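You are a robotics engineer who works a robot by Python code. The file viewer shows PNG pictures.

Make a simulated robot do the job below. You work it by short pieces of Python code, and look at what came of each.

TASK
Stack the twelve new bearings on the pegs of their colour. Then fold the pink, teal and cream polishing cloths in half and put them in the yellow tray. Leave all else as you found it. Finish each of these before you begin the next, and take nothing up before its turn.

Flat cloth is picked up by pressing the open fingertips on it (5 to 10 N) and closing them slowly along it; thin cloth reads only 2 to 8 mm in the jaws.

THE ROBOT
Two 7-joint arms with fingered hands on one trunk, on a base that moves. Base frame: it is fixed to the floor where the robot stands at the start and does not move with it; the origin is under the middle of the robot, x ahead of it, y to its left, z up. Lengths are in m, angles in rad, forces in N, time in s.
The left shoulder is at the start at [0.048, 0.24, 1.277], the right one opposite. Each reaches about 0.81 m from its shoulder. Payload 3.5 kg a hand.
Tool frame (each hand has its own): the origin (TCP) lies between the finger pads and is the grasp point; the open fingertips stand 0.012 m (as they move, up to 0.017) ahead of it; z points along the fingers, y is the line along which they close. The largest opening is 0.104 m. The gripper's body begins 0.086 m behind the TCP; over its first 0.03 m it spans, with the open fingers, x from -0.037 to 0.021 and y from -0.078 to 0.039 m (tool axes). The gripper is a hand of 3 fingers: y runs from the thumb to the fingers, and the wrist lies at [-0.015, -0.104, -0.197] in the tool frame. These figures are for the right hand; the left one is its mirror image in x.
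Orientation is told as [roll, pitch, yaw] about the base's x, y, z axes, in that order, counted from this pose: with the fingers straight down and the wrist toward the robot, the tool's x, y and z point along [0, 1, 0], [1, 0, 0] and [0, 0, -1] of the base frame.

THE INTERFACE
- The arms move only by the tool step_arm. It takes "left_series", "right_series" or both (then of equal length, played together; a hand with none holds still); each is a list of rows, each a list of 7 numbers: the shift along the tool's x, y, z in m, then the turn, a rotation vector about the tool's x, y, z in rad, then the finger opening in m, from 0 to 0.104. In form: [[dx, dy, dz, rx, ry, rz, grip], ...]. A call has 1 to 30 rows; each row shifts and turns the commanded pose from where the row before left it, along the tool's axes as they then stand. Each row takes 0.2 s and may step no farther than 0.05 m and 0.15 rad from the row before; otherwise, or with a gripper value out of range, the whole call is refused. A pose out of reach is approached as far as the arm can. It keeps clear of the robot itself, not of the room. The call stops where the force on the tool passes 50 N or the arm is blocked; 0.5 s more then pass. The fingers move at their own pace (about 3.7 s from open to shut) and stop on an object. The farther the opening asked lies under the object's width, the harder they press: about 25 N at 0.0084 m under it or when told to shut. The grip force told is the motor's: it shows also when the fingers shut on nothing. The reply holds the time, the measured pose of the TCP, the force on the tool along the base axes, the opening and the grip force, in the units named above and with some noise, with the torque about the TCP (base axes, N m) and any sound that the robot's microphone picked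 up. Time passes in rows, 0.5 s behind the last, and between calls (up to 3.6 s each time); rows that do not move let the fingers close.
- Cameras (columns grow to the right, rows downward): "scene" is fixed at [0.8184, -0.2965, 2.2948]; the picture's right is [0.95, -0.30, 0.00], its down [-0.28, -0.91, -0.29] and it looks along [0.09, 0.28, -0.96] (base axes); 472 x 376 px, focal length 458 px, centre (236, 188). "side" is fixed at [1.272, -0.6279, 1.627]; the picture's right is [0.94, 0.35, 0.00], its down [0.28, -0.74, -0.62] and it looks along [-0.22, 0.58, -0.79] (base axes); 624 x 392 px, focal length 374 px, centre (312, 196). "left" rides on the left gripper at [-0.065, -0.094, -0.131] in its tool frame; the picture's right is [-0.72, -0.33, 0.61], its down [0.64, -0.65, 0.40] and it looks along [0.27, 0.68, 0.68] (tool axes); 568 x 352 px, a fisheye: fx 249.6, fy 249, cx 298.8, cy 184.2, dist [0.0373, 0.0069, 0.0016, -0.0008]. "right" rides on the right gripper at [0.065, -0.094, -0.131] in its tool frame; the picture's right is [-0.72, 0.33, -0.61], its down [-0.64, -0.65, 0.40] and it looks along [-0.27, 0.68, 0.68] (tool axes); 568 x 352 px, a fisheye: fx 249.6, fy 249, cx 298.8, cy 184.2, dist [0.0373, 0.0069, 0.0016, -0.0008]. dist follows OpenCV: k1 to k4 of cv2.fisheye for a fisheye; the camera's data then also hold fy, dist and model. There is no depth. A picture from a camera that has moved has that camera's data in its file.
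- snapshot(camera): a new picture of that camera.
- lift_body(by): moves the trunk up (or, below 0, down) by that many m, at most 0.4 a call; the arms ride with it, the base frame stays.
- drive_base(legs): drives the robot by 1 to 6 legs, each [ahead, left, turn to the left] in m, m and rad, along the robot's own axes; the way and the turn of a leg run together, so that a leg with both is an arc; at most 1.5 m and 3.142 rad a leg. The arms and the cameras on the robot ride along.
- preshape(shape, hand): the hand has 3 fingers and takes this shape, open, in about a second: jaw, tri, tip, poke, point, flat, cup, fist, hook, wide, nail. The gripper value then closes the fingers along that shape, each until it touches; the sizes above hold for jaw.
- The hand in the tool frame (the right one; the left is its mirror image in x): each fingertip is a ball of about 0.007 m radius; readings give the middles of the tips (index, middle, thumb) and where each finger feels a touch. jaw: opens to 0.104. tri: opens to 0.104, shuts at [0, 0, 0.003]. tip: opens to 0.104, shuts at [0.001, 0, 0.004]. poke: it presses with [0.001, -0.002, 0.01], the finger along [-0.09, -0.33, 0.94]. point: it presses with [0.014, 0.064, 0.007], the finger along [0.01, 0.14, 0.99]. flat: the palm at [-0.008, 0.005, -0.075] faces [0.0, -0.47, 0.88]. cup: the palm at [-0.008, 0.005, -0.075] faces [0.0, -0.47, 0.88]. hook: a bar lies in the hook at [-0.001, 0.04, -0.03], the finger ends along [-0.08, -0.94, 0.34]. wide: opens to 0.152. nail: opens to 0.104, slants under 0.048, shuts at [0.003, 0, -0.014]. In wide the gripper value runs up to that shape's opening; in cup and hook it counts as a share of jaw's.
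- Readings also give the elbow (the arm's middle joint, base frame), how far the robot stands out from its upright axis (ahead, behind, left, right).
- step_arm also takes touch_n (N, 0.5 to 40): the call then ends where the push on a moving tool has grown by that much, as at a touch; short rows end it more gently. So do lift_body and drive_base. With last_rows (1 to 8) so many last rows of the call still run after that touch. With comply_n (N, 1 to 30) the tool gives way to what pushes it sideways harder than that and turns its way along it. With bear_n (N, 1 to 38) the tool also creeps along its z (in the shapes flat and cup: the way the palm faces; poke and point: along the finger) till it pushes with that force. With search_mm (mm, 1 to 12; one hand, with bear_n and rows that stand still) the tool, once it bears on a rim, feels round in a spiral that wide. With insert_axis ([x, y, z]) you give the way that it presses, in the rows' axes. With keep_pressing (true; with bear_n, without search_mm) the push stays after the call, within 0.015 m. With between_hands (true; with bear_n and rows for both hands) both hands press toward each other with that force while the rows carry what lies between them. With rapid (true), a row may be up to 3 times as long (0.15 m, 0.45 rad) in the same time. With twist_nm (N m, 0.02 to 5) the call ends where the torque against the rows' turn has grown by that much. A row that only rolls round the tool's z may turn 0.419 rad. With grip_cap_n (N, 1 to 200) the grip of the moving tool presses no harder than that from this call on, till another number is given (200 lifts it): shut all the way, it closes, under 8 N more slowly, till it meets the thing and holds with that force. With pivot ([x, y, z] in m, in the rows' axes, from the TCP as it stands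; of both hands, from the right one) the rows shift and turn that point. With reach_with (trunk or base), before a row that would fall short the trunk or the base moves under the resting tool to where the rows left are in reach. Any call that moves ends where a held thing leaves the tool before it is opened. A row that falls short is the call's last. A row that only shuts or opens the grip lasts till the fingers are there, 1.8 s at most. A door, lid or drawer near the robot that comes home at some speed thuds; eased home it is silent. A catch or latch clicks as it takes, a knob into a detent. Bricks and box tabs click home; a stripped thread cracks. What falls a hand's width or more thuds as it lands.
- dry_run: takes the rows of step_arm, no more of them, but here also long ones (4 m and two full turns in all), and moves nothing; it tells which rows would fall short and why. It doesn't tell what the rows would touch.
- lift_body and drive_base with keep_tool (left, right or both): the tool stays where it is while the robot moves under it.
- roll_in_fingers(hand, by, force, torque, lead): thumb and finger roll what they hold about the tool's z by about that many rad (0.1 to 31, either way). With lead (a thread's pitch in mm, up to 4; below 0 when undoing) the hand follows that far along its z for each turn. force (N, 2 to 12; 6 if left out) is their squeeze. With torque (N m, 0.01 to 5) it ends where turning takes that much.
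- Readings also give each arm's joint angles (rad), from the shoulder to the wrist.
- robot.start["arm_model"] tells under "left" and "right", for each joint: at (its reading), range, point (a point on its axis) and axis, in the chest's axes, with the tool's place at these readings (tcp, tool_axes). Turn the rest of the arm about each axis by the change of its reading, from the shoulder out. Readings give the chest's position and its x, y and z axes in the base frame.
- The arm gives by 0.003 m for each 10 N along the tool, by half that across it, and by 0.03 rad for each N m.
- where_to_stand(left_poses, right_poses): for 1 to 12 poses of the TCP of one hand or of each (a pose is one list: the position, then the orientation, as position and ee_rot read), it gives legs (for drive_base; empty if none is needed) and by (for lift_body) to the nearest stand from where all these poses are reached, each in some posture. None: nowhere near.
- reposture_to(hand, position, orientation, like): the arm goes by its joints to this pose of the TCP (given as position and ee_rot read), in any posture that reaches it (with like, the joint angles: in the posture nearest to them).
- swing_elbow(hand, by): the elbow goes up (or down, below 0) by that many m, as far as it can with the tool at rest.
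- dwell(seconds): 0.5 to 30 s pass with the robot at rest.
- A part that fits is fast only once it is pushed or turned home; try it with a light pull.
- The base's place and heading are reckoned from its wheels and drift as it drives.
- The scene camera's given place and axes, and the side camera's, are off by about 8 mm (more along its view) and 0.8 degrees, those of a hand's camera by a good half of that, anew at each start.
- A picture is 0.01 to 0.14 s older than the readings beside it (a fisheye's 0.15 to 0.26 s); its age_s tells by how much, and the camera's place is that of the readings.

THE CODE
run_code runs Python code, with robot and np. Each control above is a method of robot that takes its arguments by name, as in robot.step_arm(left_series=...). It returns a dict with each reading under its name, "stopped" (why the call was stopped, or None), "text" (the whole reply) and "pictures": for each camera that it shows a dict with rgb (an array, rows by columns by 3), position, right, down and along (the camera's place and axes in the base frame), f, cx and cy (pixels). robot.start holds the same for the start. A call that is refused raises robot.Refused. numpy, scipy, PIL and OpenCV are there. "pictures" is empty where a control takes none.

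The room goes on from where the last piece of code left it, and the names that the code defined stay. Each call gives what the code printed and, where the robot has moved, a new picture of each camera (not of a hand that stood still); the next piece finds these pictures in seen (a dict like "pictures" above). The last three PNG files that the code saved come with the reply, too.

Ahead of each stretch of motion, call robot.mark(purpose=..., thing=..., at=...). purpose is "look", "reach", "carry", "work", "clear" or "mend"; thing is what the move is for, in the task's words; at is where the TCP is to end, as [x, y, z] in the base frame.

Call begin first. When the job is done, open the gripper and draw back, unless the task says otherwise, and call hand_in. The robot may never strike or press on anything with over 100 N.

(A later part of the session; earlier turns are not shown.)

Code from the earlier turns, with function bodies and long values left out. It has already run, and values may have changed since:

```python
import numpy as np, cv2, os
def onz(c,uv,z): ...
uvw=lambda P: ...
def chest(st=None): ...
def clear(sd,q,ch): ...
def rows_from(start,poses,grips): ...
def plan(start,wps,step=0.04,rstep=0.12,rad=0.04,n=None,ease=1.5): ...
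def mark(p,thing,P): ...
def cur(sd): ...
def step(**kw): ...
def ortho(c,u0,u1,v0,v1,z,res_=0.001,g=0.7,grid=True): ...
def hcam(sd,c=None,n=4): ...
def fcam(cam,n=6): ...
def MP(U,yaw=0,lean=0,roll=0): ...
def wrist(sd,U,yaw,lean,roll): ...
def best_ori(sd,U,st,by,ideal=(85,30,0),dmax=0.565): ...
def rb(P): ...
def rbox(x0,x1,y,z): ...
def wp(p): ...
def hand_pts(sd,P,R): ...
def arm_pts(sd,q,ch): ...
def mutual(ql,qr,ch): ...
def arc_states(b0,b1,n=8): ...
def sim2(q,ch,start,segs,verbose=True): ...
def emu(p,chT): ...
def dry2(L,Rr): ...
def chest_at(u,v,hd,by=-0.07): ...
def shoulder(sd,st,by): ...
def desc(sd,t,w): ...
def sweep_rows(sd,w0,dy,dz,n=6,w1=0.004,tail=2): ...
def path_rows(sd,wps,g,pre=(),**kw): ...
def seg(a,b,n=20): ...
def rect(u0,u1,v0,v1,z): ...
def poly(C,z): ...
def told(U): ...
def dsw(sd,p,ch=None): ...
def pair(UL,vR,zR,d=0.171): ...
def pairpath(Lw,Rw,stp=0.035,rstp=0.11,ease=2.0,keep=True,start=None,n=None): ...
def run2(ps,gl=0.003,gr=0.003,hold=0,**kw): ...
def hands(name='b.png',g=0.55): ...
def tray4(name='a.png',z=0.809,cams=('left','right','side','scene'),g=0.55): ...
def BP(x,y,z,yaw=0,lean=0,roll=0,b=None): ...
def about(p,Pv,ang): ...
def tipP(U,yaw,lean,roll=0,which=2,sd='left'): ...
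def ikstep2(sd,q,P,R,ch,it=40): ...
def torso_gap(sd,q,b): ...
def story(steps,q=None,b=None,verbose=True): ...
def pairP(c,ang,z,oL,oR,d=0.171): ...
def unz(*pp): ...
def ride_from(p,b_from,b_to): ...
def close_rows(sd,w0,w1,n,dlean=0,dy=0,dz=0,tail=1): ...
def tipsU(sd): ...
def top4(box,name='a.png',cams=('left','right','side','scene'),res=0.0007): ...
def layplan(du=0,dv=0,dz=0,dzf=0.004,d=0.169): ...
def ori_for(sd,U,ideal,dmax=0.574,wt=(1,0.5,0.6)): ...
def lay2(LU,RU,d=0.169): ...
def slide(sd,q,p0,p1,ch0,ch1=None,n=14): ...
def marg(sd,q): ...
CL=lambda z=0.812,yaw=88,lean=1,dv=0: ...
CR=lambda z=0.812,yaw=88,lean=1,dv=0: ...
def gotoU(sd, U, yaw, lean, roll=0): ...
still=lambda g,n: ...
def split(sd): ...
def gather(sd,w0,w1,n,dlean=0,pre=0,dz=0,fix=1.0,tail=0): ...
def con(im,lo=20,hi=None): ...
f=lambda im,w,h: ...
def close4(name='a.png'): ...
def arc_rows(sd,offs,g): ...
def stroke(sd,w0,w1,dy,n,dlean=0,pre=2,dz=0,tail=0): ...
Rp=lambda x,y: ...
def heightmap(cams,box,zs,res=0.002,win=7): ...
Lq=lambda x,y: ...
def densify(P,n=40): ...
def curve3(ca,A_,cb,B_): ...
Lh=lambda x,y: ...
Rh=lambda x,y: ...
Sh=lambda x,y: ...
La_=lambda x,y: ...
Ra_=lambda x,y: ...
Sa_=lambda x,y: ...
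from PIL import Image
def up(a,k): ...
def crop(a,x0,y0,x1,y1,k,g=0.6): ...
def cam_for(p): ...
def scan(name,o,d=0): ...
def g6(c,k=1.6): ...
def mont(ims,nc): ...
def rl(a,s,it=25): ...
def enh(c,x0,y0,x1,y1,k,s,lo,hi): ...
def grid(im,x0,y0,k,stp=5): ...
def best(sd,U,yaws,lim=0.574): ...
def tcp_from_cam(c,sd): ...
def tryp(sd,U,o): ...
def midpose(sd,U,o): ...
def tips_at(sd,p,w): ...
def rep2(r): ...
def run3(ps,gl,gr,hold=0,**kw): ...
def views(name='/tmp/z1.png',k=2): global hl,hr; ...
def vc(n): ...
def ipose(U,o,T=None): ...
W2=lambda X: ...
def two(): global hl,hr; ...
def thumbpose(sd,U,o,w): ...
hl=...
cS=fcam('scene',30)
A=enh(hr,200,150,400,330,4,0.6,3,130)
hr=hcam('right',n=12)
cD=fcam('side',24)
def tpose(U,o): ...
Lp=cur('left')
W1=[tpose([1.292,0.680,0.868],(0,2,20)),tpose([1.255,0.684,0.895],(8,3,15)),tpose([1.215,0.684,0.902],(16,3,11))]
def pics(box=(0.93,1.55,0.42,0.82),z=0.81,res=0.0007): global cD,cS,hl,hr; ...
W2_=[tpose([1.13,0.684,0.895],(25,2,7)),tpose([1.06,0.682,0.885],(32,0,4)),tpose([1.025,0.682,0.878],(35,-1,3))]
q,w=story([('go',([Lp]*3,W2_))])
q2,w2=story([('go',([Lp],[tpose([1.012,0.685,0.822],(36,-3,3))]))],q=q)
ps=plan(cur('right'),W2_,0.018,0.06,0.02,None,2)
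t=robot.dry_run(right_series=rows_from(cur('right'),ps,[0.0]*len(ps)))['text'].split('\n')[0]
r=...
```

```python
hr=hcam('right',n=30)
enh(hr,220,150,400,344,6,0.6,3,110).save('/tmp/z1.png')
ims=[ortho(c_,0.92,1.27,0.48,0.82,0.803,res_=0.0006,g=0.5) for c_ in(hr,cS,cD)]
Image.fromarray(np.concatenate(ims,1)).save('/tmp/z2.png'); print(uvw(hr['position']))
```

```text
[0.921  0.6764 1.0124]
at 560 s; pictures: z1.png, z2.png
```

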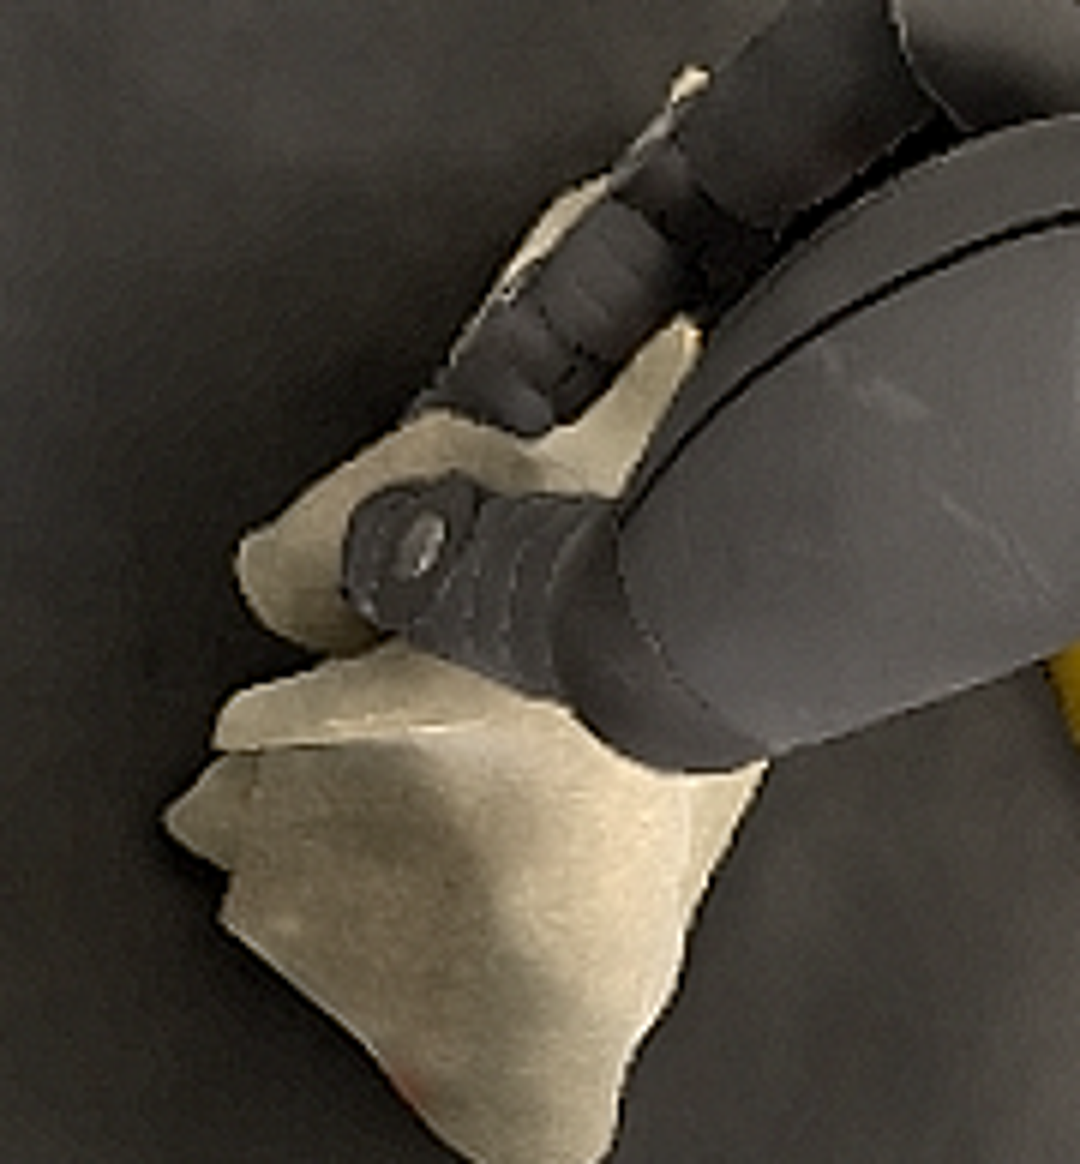

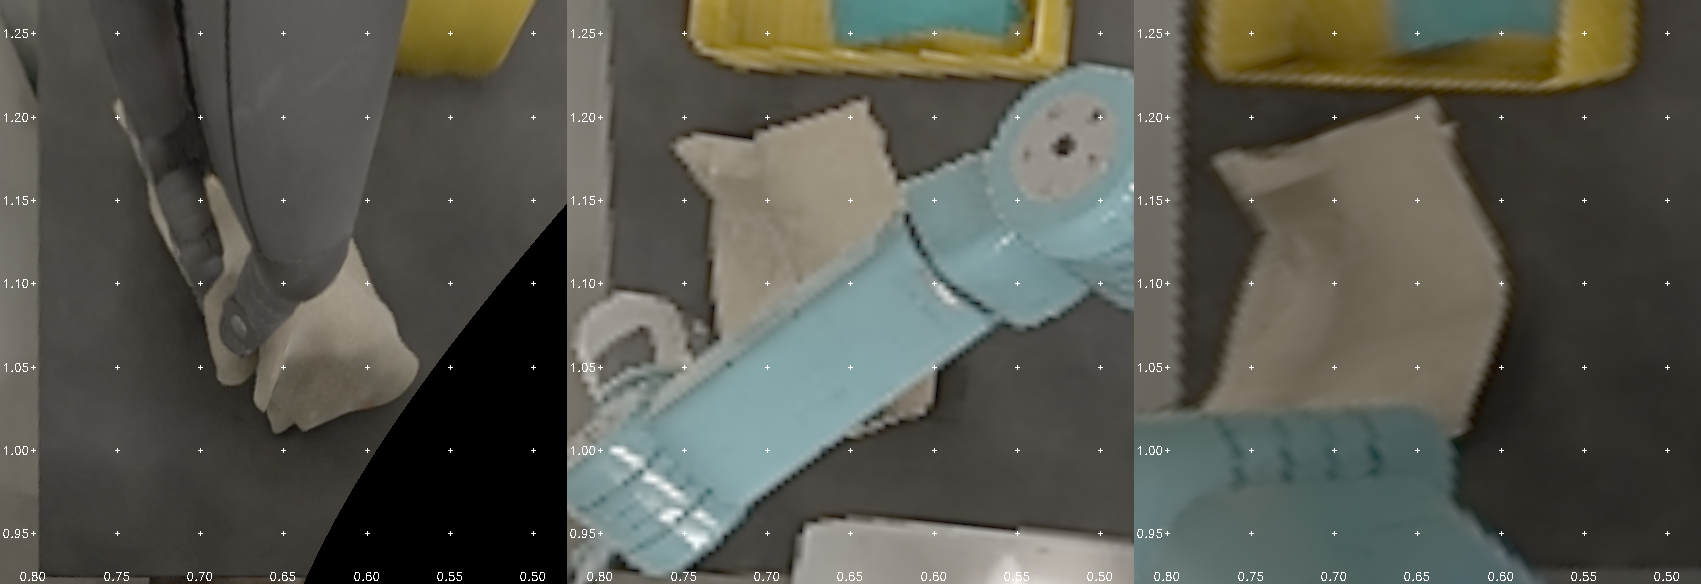

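```python
W3=[tpose([1.045,0.645,0.925],(35,0,3)),tpose([1.065,0.565,0.945],(36,0,3))]
W4=[tpose([1.045,0.60,0.91],(35,0,4)),tpose([1.02,0.645,0.865],(35,-2,5)),tpose([1.002,0.675,0.82],(36,-5,6))]
q,w=story([('go',([Lp]*2,W3))]); print(clear('right',q['right'],chest()))
q2,w2=story([('go',([Lp]*3,W4))],q=q); print(clear('right',q2['right'],chest()))
ps=plan(cur('right'),W3,0.018,0.06,0.03,None,2); print(len(ps))
t=robot.dry_run(right_series=rows_from(cur('right'),ps,[0.0]*len(ps)))['text'].split('\n')[0]; print(t)
def pics2(box=(0.92,1.27,0.45,0.82),z=0.803):
    global hl,hr,cS,cD
    hl=hcam('left',n=12); hr=hcam('right',n=24); cS=fcam('scene',12); cD=fcam('side',20)
    mont([enh(hr,190,140,420,344,4,0.6,3,110),enh(cD,330,45,470,165,6,0.6,5,120)],2).save('/tmp/z1.png')
    Image.fromarray(np.concatenate([ortho(c_,*box,z,res_=0.00065,g=0.5) for c_ in(hr,cS,cD)],1)).save('/tmp/z2.png')
if t.startswith('every') and w>0.04:
    mark('mend','cream polishing cloth',ps[-1][0])
    r=run3({'right':ps},0,0.0); pics2()
```

```text
go cab/fan/wall/mutual/torso [0.184 0.086 0.199 0.072 0.095] err 0.0001 
   L [1.24 0.69 1.19] elb [0.85 0.56 1.28] [ 1.96 -0.2  -1.43  0.57  1.17 -1.14  0.95] 
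   R [1.06 0.56 0.95] elb [1.19 0.3  1.11] [ 1.35  0.22 -1.42  1.87  0.61 -1.84  1.75]
{'cab': 0.129, 'fan': 0.194, 'wall': 0.281, 'tab': 0.135}
go cab/fan/wall/mutual/torso [0.184 0.088 0.202 0.087 0.078] err 0.0001 
   L [1.24 0.69 1.19] elb [0.85 0.56 1.28] [ 1.96 -0.2  -1.43  0.57  1.17 -1.14  0.95] 
   R [0.99 0.67 0.82] elb [1.08 0.35 1.07] [ 1.2  -0.2  -1.52  1.04  0.51 -1.37  1.66]
{'cab': 0.039, 'fan': 0.105, 'wall': 0.233, 'tab': 0.068}
11
every row is in reach
t 562.5 None
  left [1.2375 0.6903 1.1899] F [0.3, -0.3, -0.8] w 0.0654 gf 0.0 elb [0.85 0.56 1.28] tips [[1.275, 0.719, 1.193], [1.263, 0.729, 1.19], [1.224, 0.656, 1.181]]
  right [1.0563 0.5639 0.9473] F [1.0, -0.7, 0.4] w 0.0087 gf 8.0 elb [1.2  0.3  1.12] tips [[1.071, 0.57, 0.944], [1.07, 0.554, 1.004], [1.06, 0.56, 0.946]]
   {'cab': 0.182, 'fan': 0.088, 'wall': 0.202, 'tab': 0.321} []
at 563 s; pictures: scene, right, side, z1.png, z2.png
```

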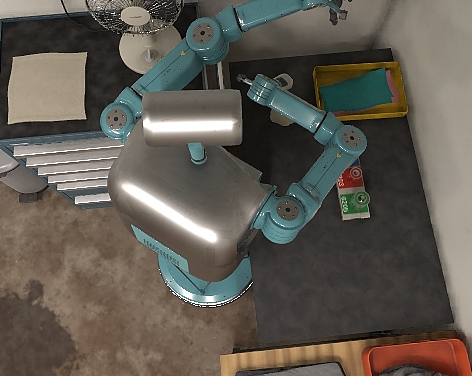

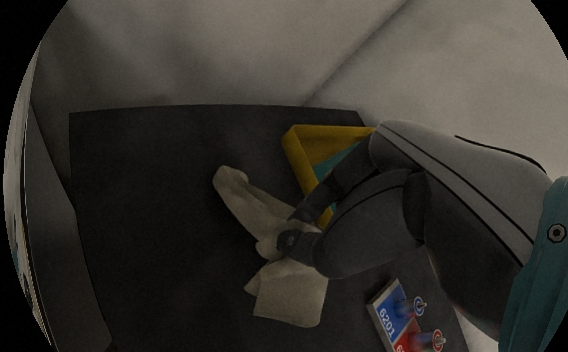

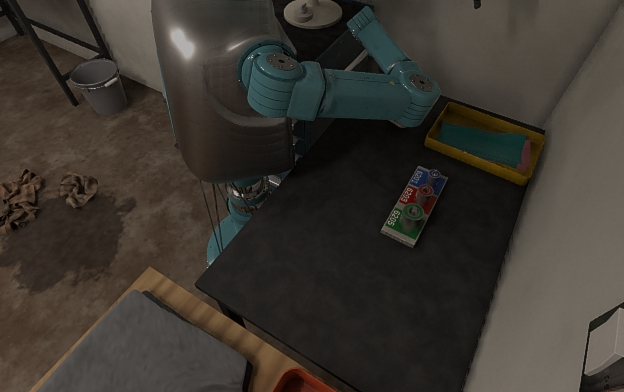

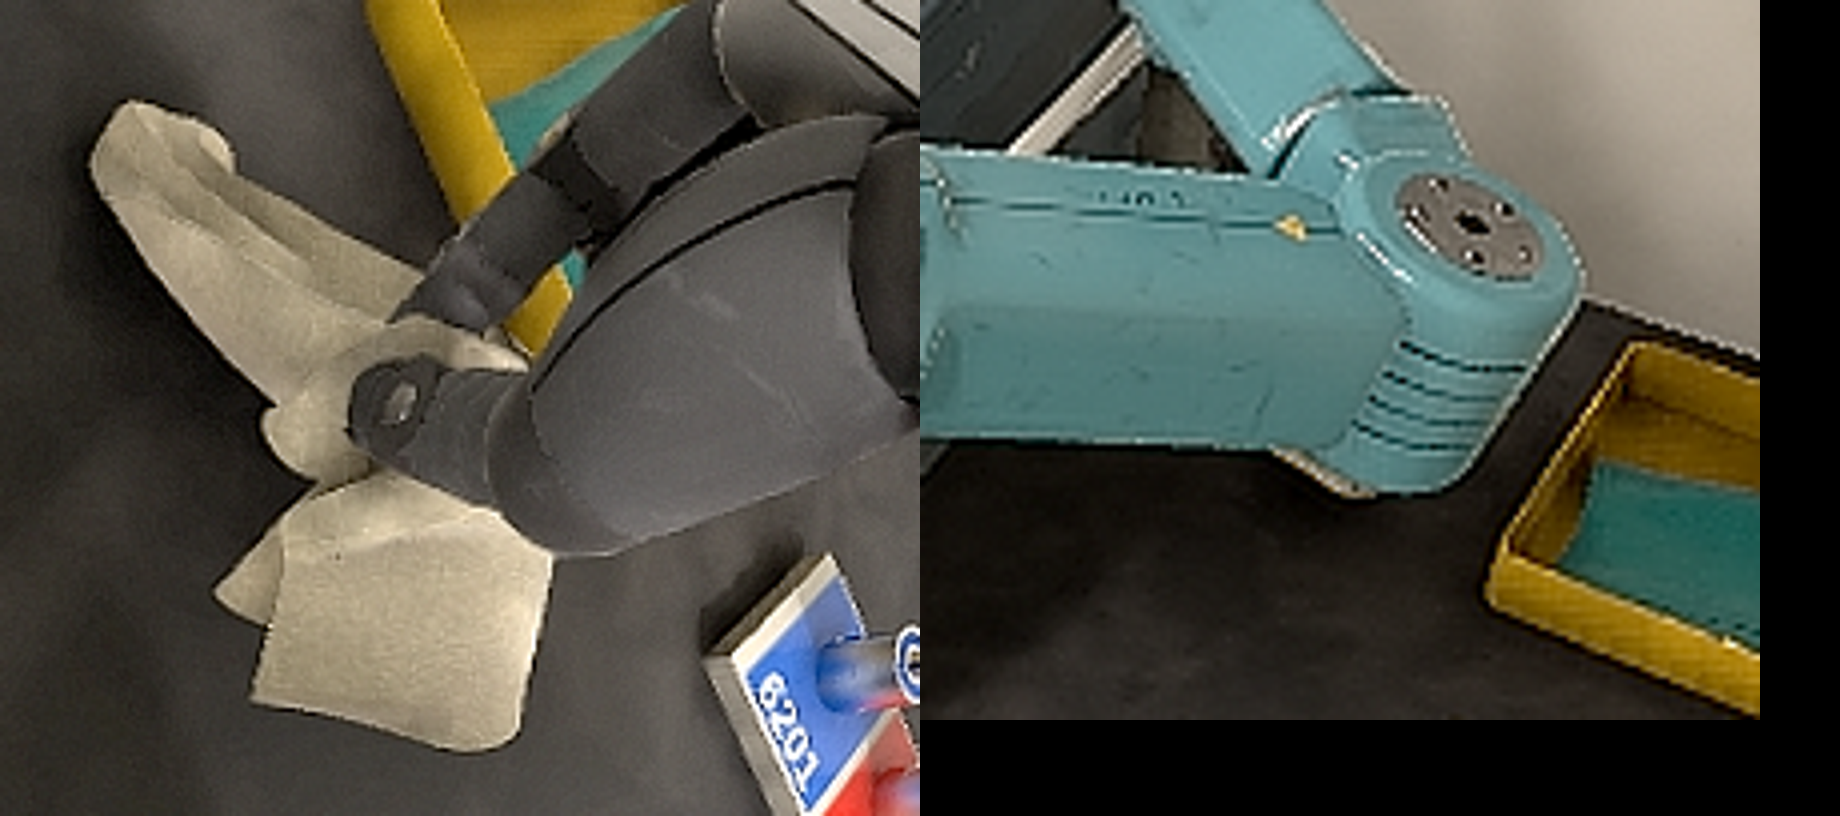

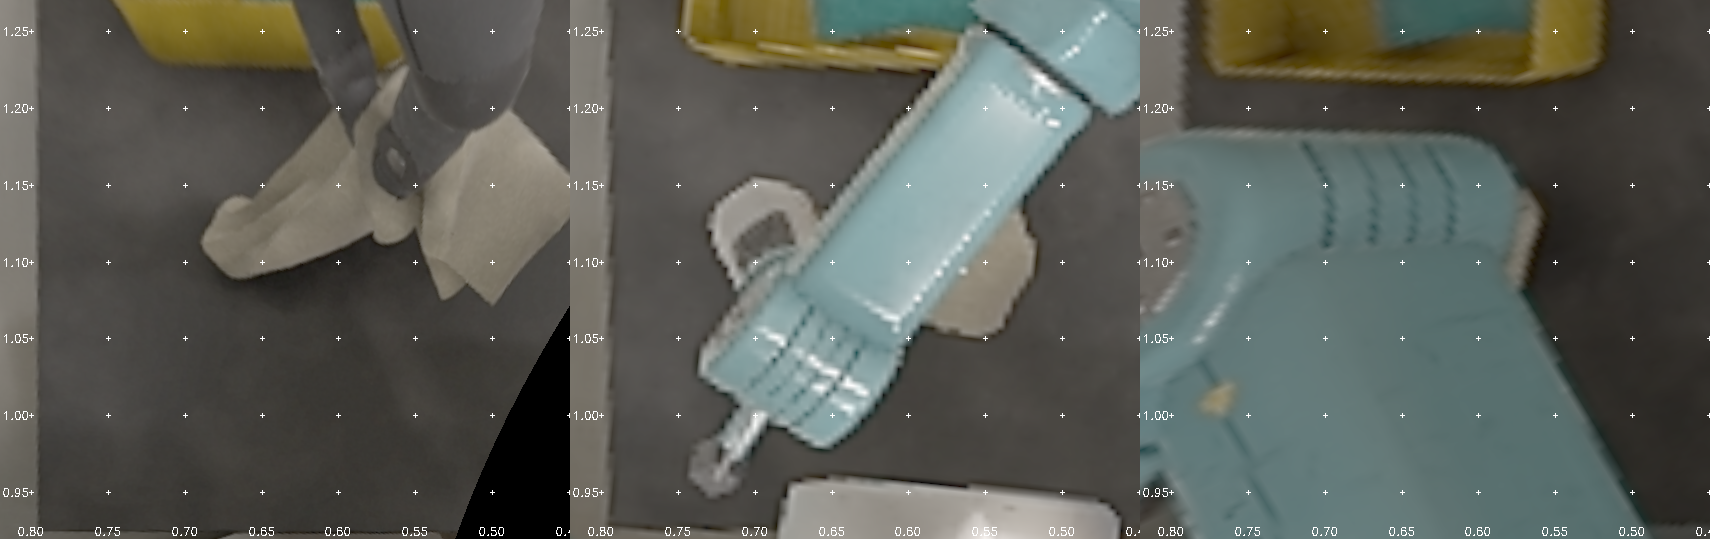

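```python
W4=[tpose([1.035,0.562,0.905],(33,0,2)),tpose([1.018,0.572,0.882],(31,-1,2)),tpose([1.012,0.600,0.866],(31,-2,3))]
q,w=story([('go',([Lp]*3,W4))]); print(clear('right',q['right'],chest()))
q2,w2=story([('go',([Lp],[tpose([1.0,0.655,0.82],(33,-5,6))]))],q=q); print(clear('right',q2['right'],chest()))
ps=plan(cur('right'),W4,0.014,0.06,0.015,None,2); print(len(ps))
t=robot.dry_run(right_series=rows_from(cur('right'),ps,[0.0]*len(ps)))['text'].split('\n')[0]; print(t)
if t.startswith('every') and w>0.04:
    mark('mend','cream polishing cloth',ps[-1][0])
    r=run3({'right':ps},0,0.0); pics2()
```

```text
go cab/fan/wall/mutual/torso [0.184 0.086 0.2   0.087 0.099] err 0.0001 
   L [1.24 0.69 1.19] elb [0.85 0.56 1.28] [ 1.96 -0.2  -1.43  0.57  1.17 -1.14  0.95] 
   R [1.   0.6  0.87] elb [1.13 0.33 1.08] [ 1.28 -0.   -1.58  1.54  0.56 -1.72  1.9 ]
{'cab': 0.045, 'fan': 0.122, 'wall': 0.312, 'tab': 0.11}
go cab/fan/wall/mutual/torso [0.184 0.088 0.202 0.123 0.087] err 0.0001 
   L [1.24 0.69 1.19] elb [0.85 0.56 1.28] [ 1.96 -0.2  -1.43  0.57  1.17 -1.14  0.95] 
   R [0.99 0.65 0.82] elb [1.09 0.35 1.07] [ 1.23 -0.15 -1.58  1.17  0.55 -1.44  1.79]
{'cab': 0.037, 'fan': 0.104, 'wall': 0.256, 'tab': 0.067}
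10
every row is in reach
t 565.0 None
  left [1.2375 0.6902 1.1899] F [0.7, 0.0, -0.5] w 0.0654 gf 0.2 elb [0.85 0.56 1.28] tips [[1.275, 0.719, 1.193], [1.263, 0.728, 1.191], [1.224, 0.656, 1.181]]
  right [1.0027 0.5992 0.8689] F [0.9, -0.7, 0.5] w 0.0087 gf 8.0 elb [1.13 0.33 1.09] tips [[1.018, 0.605, 0.866], [1.017, 0.59, 0.926], [1.006, 0.596, 0.868]]
   {'cab': 0.183, 'fan': 0.088, 'wall': 0.201, 'tab': 0.322} []
at 565 s; pictures: scene, right, side, z1.png, z2.png
```

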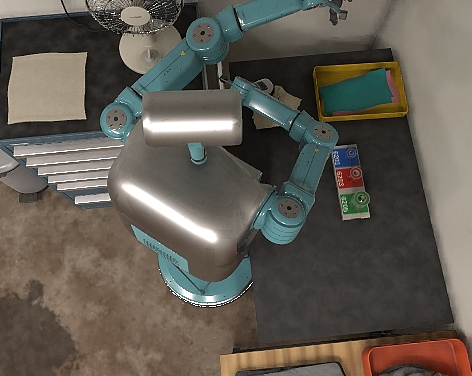

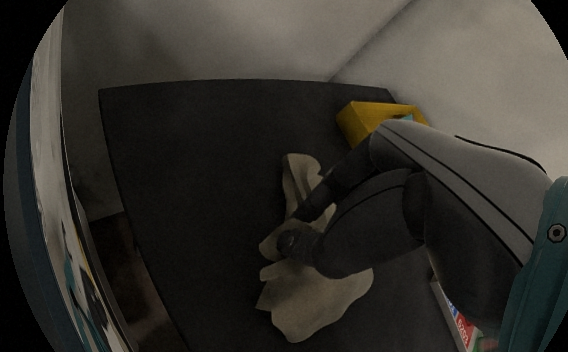

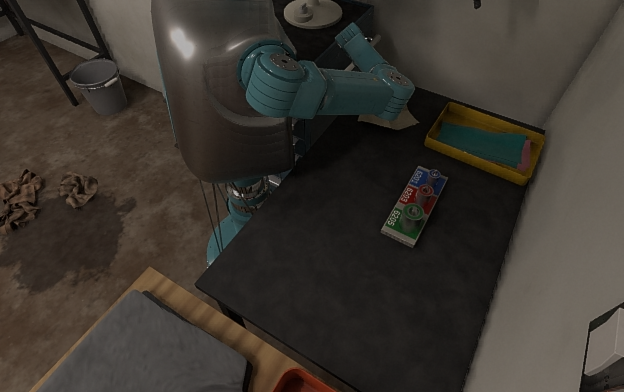

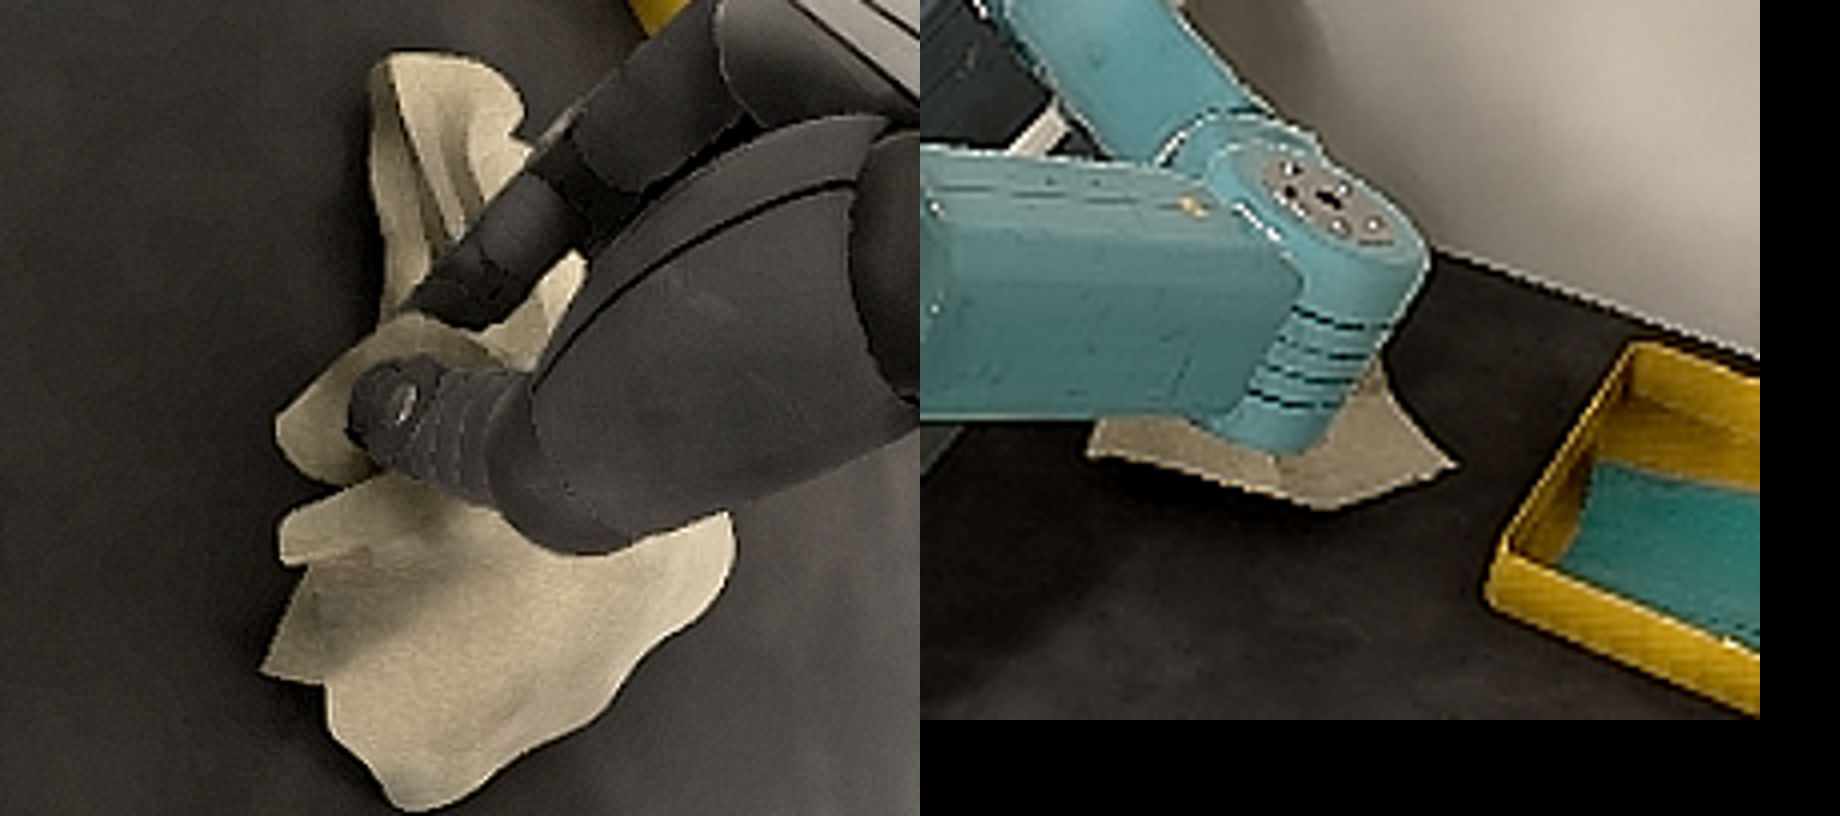

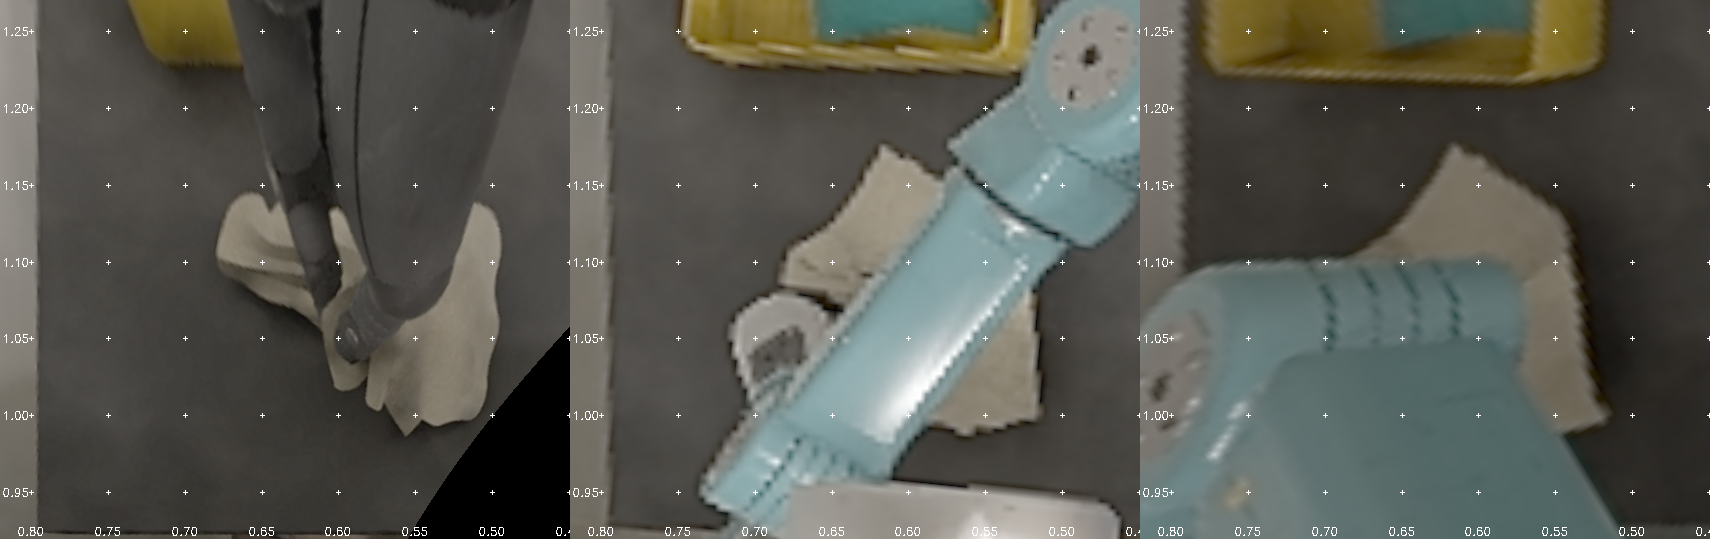

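```python
import io,contextlib
Rset=tpose([1.004,0.642,0.828],(33,-4,5))
q0,w=story([('go',([Lp],[Rset]))])
for oL in((90,0,0),(75,0,0),(105,0,0)):
  for oR in((140,4,0),(125,4,0)):
    print(oL,oR)
    Lw=[MP([1.20,0.62,1.15],62,7,-10),MP([1.10,0.57,1.02],0.5*(62+oL[0]),3,-4),MP([1.015,0.548,0.87],*oL),MP([1.015,0.548,0.813],*oL)]
    Rw=[MP([1.08,0.63,0.90],65,0,3),MP([1.20,0.61,0.90],105,3,0),MP([1.17,0.62,0.87],*oR),MP([1.15,0.62,0.813],*oR)]
    q,w=story([('go',(Lw,Rw))],q=q0); print(w,'%.3f %.3f'%(dsw('left',Lw[-1]),dsw('right',Rw[-1])))
```

```text
go cab/fan/wall/mutual/torso [0.184 0.086 0.199 0.123 0.095] err 0.0002 
   L [1.24 0.69 1.19] elb [0.85 0.56 1.28] [ 1.96 -0.2  -1.43  0.57  1.17 -1.14  0.95] 
   R [1.   0.64 0.83] elb [1.1  0.34 1.08] [ 1.25 -0.11 -1.6   1.26  0.55 -1.5   1.82]
(90, 0, 0) (140, 4, 0)
go cab/fan/wall/mutual/torso [0.052 0.007 0.206 0.026 0.096] err 0.0002 
   L [1.01 0.55 0.81] elb [0.79 0.61 1.12] [ 1.44  0.05 -1.96  1.67  0.83 -1.7   2.44] 
   R [1.14 0.62 0.81] elb [1.18 0.29 1.08] [ 1.27  0.19 -1.41  0.72  1.95 -1.   -1.3 ]
0.007 0.431 0.564
(90, 0, 0) (125, 4, 0)
go cab/fan/wall/mutual/torso [0.052 0.008 0.206 0.025 0.096] err 0.0001 
   L [1.01 0.55 0.81] elb [0.79 0.61 1.12] [ 1.44  0.05 -1.96  1.67  0.83 -1.7   2.44] 
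   R [1.14 0.62 0.81] elb [1.21 0.26 1.09] [ 1.27  0.33 -1.5   1.02  1.8  -0.74 -0.85]
0.008 0.431 0.536
(75, 0, 0) (140, 4, 0)
go cab/fan/wall/mutual/torso [ 0.047 -0.006  0.206  0.026  0.086] err 0.0002 
   L [1.01 0.55 0.81] elb [0.78 0.63 1.12] [ 1.46  0.12 -2.    1.78  0.71 -1.59  2.27] 
   R [1.14 0.62 0.81] elb [1.18 0.29 1.08] [ 1.27  0.19 -1.41  0.72  1.95 -1.   -1.3 ]
-0.006 0.409 0.564
(75, 0, 0) (125, 4, 0)
go cab/fan/wall/mutual/torso [ 0.047 -0.006  0.206  0.025  0.086] err 0.0001 
   L [1.01 0.55 0.81] elb [0.78 0.63 1.12] [ 1.46  0.12 -2.    1.78  0.71 -1.59  2.27] 
   R [1.14 0.62 0.81] elb [1.21 0.26 1.09] [ 1.27  0.33 -1.5   1.02  1.8  -0.74 -0.85]
-0.006 0.409 0.536
(105, 0, 0) (140, 4, 0)
go cab/fan/wall/mutual/torso [0.056 0.021 0.206 0.026 0.099] err 0.0002 
   L [1.01 0.55 0.81] elb [0.81 0.6  1.11] [ 1.4  -0.01 -1.91  1.54  0.93 -1.79  2.59] 
   R [1.14 0.62 0.81] elb [1.18 0.29 1.08] [ 1.27  0.19 -1.41  0.72  1.95 -1.   -1.3 ]
0.021 0.455 0.564
(105, 0, 0) (125, 4, 0)
go cab/fan/wall/mutual/torso [0.056 0.022 0.206 0.015 0.099] err 0.0001 
   L [1.01 0.55 0.81] elb [0.81 0.6  1.11] [ 1.4  -0.01 -1.91  1.54  0.93 -1.79  2.59] 
   R [1.14 0.62 0.81] elb [1.21 0.26 1.09] [ 1.27  0.33 -1.5   1.02  1.8  -0.74 -0.85]
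0.022 0.455 0.536
at 565 s; pictures: none, as the robot has not moved
```

```python
Rw=[tpose([1.012,0.648,0.865],(36,-3,4)),tpose([1.07,0.64,0.90],(62,0,3)),tpose([1.14,0.615,0.905],(100,3,0)),tpose([1.158,0.61,0.885],(125,4,0))]
q,w=story([('go',([Lp],[Rset])),('go',([Lp]*4,Rw))])
p1=plan(cur('right'),[Rset],0.013,0.06,0.015,None,1.5); p2=plan(Rset,Rw,0.025,0.13,0.03,None,2); print(len(p1),len(p2))
ps=p1+[p1[-1]]*4+p2; gs=[0.0]*(len(p1)-1)+[0.012,0.02,0.027,0.033,0.036]+[0.038]*len(p2)
t=robot.dry_run(right_series=rows_from(cur('right'),ps,gs))['text'].split('\n')[0]; print(len(ps),t)
if t.startswith('every') and w>0.04 and len(ps)<=30:
    mark('mend','cream polishing cloth',Rset[0])
    n1=len(p1)+4
    r=run3({'right':ps[:n1]},0,gs[:n1])
    mark('mend','cream polishing cloth',p2[-1][0])
    r=run3({'right':plan(cur('right'),Rw,0.025,0.13,0.03,None,2)},0,0.038); pics2(); g6(hr,2.2).save('/tmp/z1.png')
```

```text
go cab/fan/wall/mutual/torso [0.184 0.086 0.199 0.123 0.095] err 0.0002 
   L [1.24 0.69 1.19] elb [0.85 0.56 1.28] [ 1.96 -0.2  -1.43  0.57  1.17 -1.14  0.95] 
   R [1.   0.64 0.83] elb [1.1  0.34 1.08] [ 1.25 -0.11 -1.6   1.26  0.55 -1.5   1.82]
go cab/fan/wall/mutual/torso [0.184 0.088 0.202 0.112 0.097] err 0.0002 
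   L [1.24 0.69 1.19] elb [0.85 0.56 1.28] [ 1.96 -0.2  -1.43  0.57  1.17 -1.14  0.95] 
   R [1.15 0.61 0.89] elb [1.24 0.25 1.13] [ 1.41  0.45 -1.51  1.23  1.78 -0.81 -0.68]
6 16
26 every row is in reach
t 568.3 None
  left [1.2375 0.6903 1.1899] F [0.3, -0.5, -0.8] w 0.0654 gf 0.0 elb [0.85 0.56 1.28] tips [[1.275, 0.719, 1.193], [1.263, 0.729, 1.19], [1.224, 0.656, 1.181]]
  right [0.9959 0.6404 0.8297] F [0.8, -0.7, 0.9] w 0.0353 gf 0.1 elb [1.1  0.34 1.07] tips [[1.025, 0.654, 0.824], [1.012, 0.629, 0.876], [0.984, 0.627, 0.828]]
   {'cab': 0.183, 'fan': 0.088, 'wall': 0.202, 'tab': 0.322} []
t 571.9 None
  left [1.2375 0.6902 1.19  ] F [0.3, -0.1, -0.1] w 0.0654 gf 0.0 elb [0.85 0.56 1.28] tips [[1.275, 0.719, 1.194], [1.263, 0.728, 1.191], [1.224, 0.656, 1.181]]
  right [1.1495 0.6106 0.8879] F [0.9, -0.4, 0.5] w 0.0376 gf 0.0 elb [1.24 0.25 1.12] tips [[1.144, 0.632, 0.886], [1.171, 0.61, 0.934], [1.174, 0.588, 0.883]]
   {'cab': 0.183, 'fan': 0.088, 'wall': 0.202, 'tab': 0.322} []
at 572 s; pictures: scene, right, side, z2.png, z1.png
```

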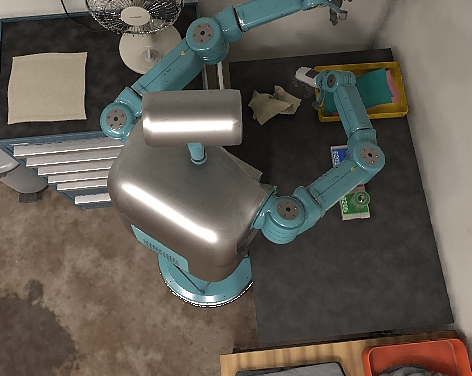

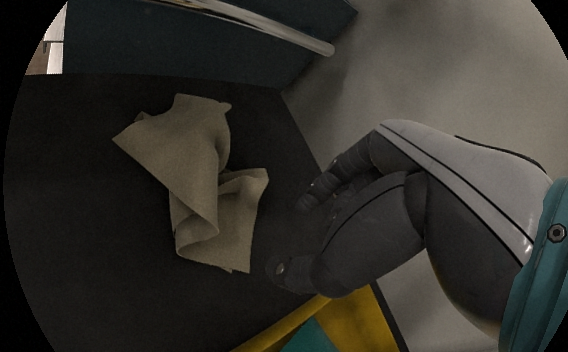

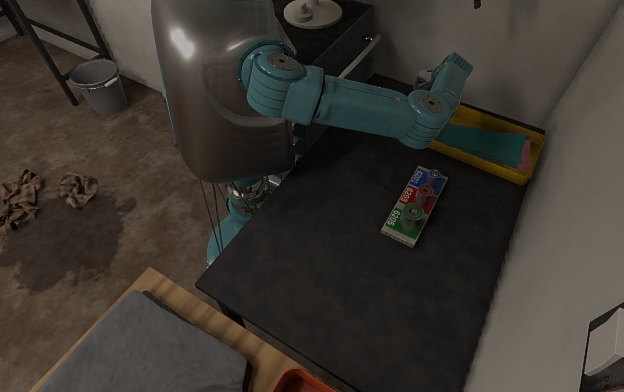

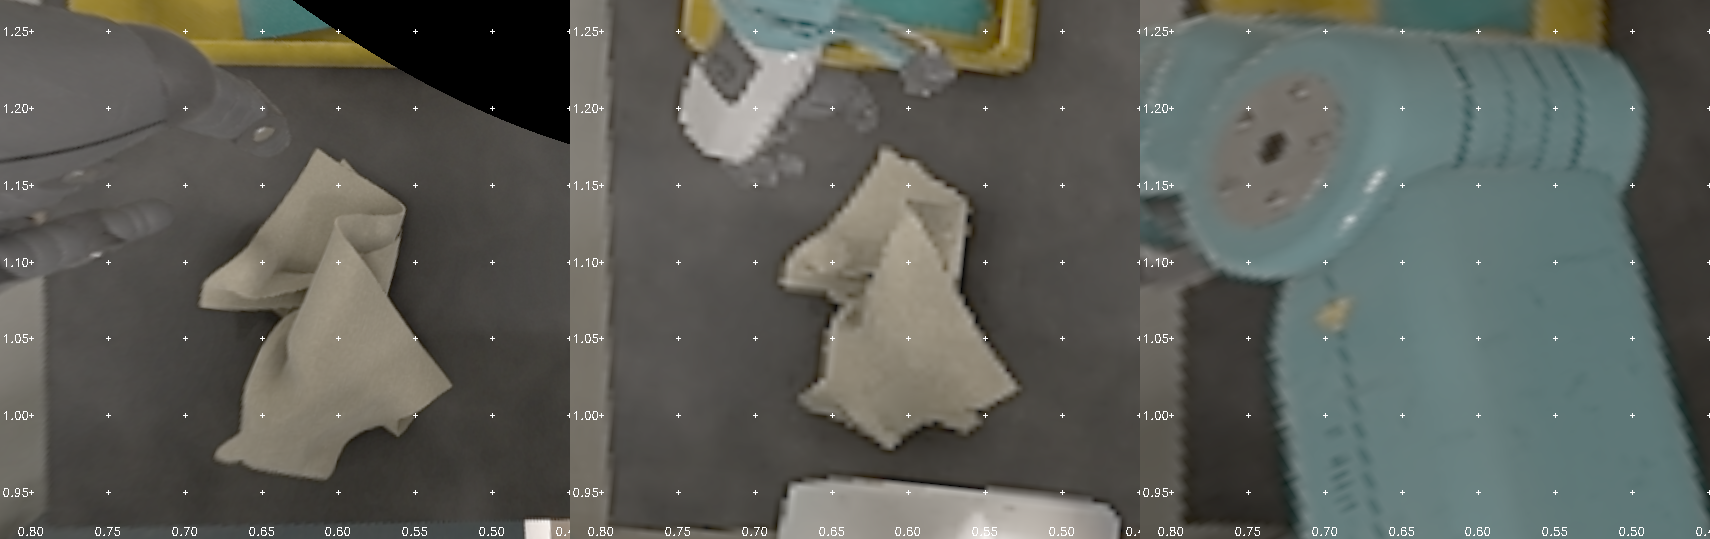

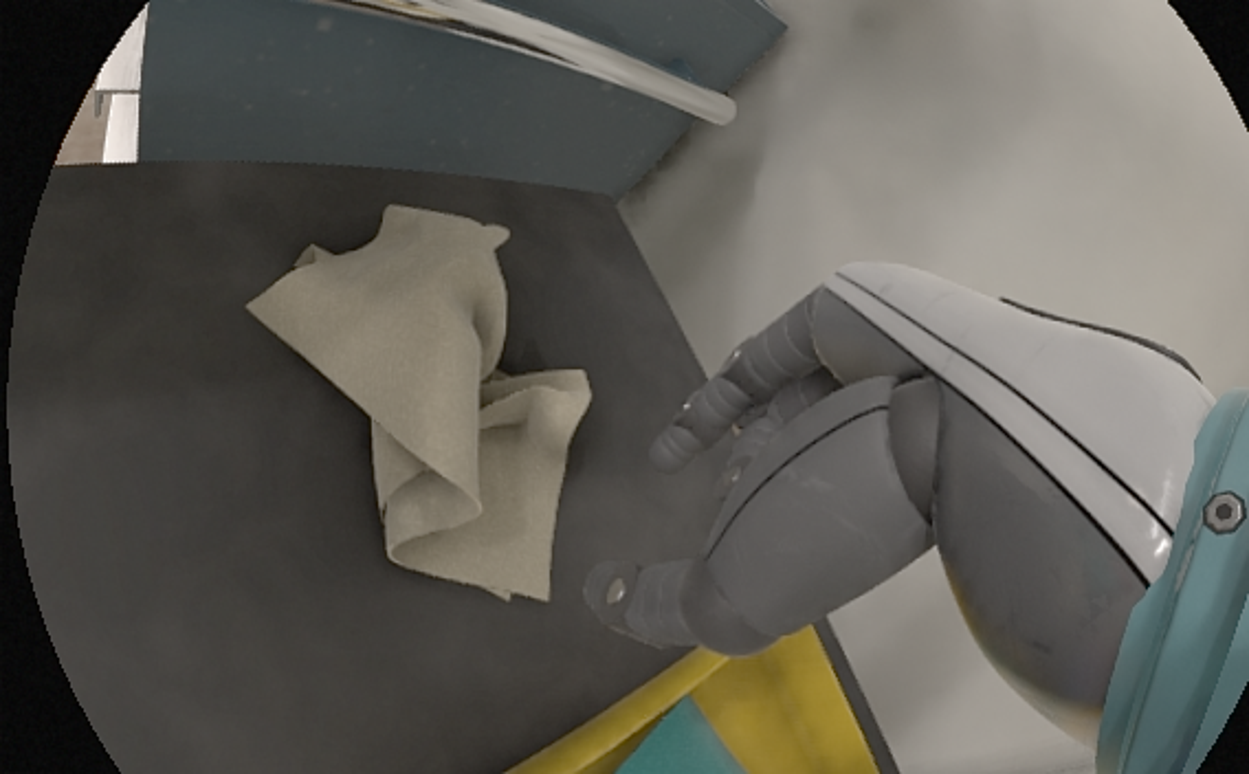

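```python
hr=hcam('right',n=100)
o=ortho(hr,1.06,1.20,0.54,0.70,0.803,res_=0.00016,g=0.55); Image.fromarray(o).save('/tmp/z1.png')
a=np.asarray(hr['f32']).astype(float).mean(2); b=cv2.GaussianBlur(a,(0,0),1.3)[190:285,170:275]
lo,hi=np.percentile(b[35:75,45:75],[3,97]); print(lo,hi)
Image.fromarray((np.clip((b-lo+3)/(hi-lo+6),0,1)*255).astype(np.uint8)).resize((1050,950),Image.BICUBIC).save('/tmp/z2.png')
for k,p in(('T2',(249.6,273.2)),('B2',(232,273.3)),('edge a',(252.5,235)),('edge b',(258,207)),('T',(112,139.3))):
    print(k,uvw(onz(hr,np.array(p),0.803)).round(4))
print(uvw(hr['position']))
```

```text
54.33583374658291 78.89983563990818
T2 [1.1737 0.6144 0.803 ]
B2 [1.1672 0.5976 0.803 ]
edge a [1.1408 0.6354 0.803 ]
edge b [1.1146 0.6564 0.803 ]
T [1.0195 0.5267 0.803 ]
[1.1639 0.4926 1.0087]
at 572 s; pictures: z1.png, z2.png
```

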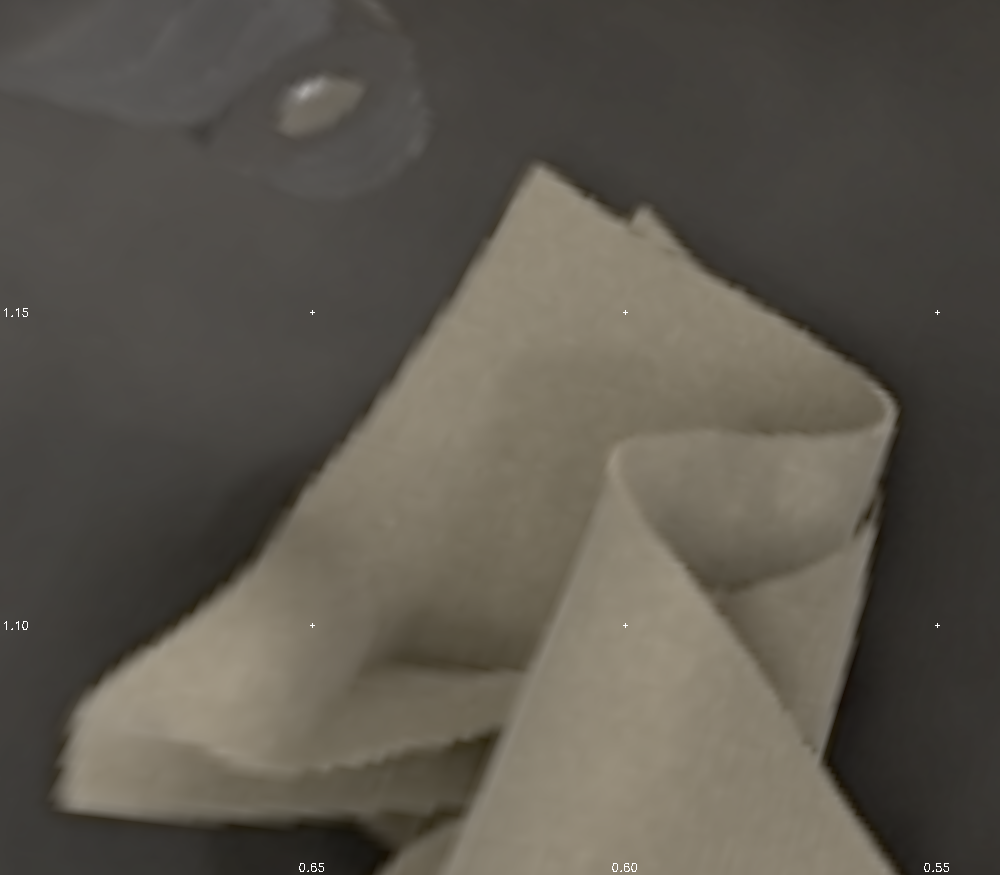

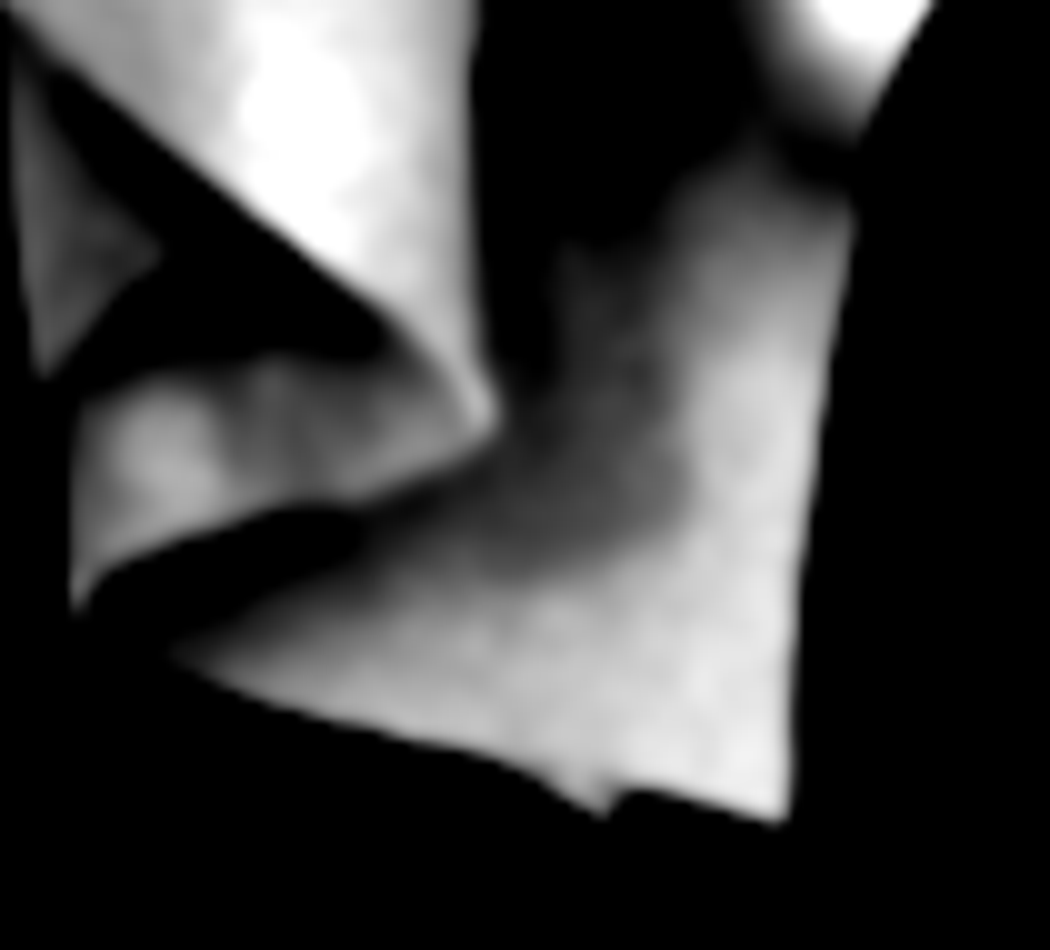

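```python
OD=(132,10,-6); wD=0.038
for ro in(-10,0,10): print(ro,'%.3f'%dsw('right',thumbpose('right',[1.19,0.628,0.81],(132,10,ro),wD)))
U0=np.array([1.1625,0.6125]); 
Rw=[thumbpose('right',[*U0,z],OD,wD) for z in(0.835,0.8115)]
q,w=story([('go',([Lp]*2,Rw)),('go',([Lp],[thumbpose('right',[1.19,0.6285,0.81],OD,wD)]))])
```

```text
-10 0.548
0 0.578
10 0.612
go cab/fan/wall/mutual/torso [0.184 0.086 0.199 0.156 0.099] err 0.0001 
   L [1.24 0.69 1.19] elb [0.85 0.56 1.28] [ 1.96 -0.2  -1.43  0.57  1.17 -1.14  0.95] 
   R [1.14 0.63 0.82] elb [1.21 0.26 1.07] [ 1.2   0.34 -1.39  1.03  1.83 -0.72 -1.09]
go cab/fan/wall/mutual/torso [0.184 0.088 0.202 0.201 0.099] err 0.0001 
   L [1.24 0.69 1.19] elb [0.85 0.56 1.28] [ 1.96 -0.2  -1.43  0.57  1.17 -1.14  0.95] 
   R [1.16 0.65 0.82] elb [1.19 0.28 1.07] [ 1.21  0.24 -1.31  0.77  1.91 -0.82 -1.29]
at 572 s; pictures: none, as the robot has not moved
```

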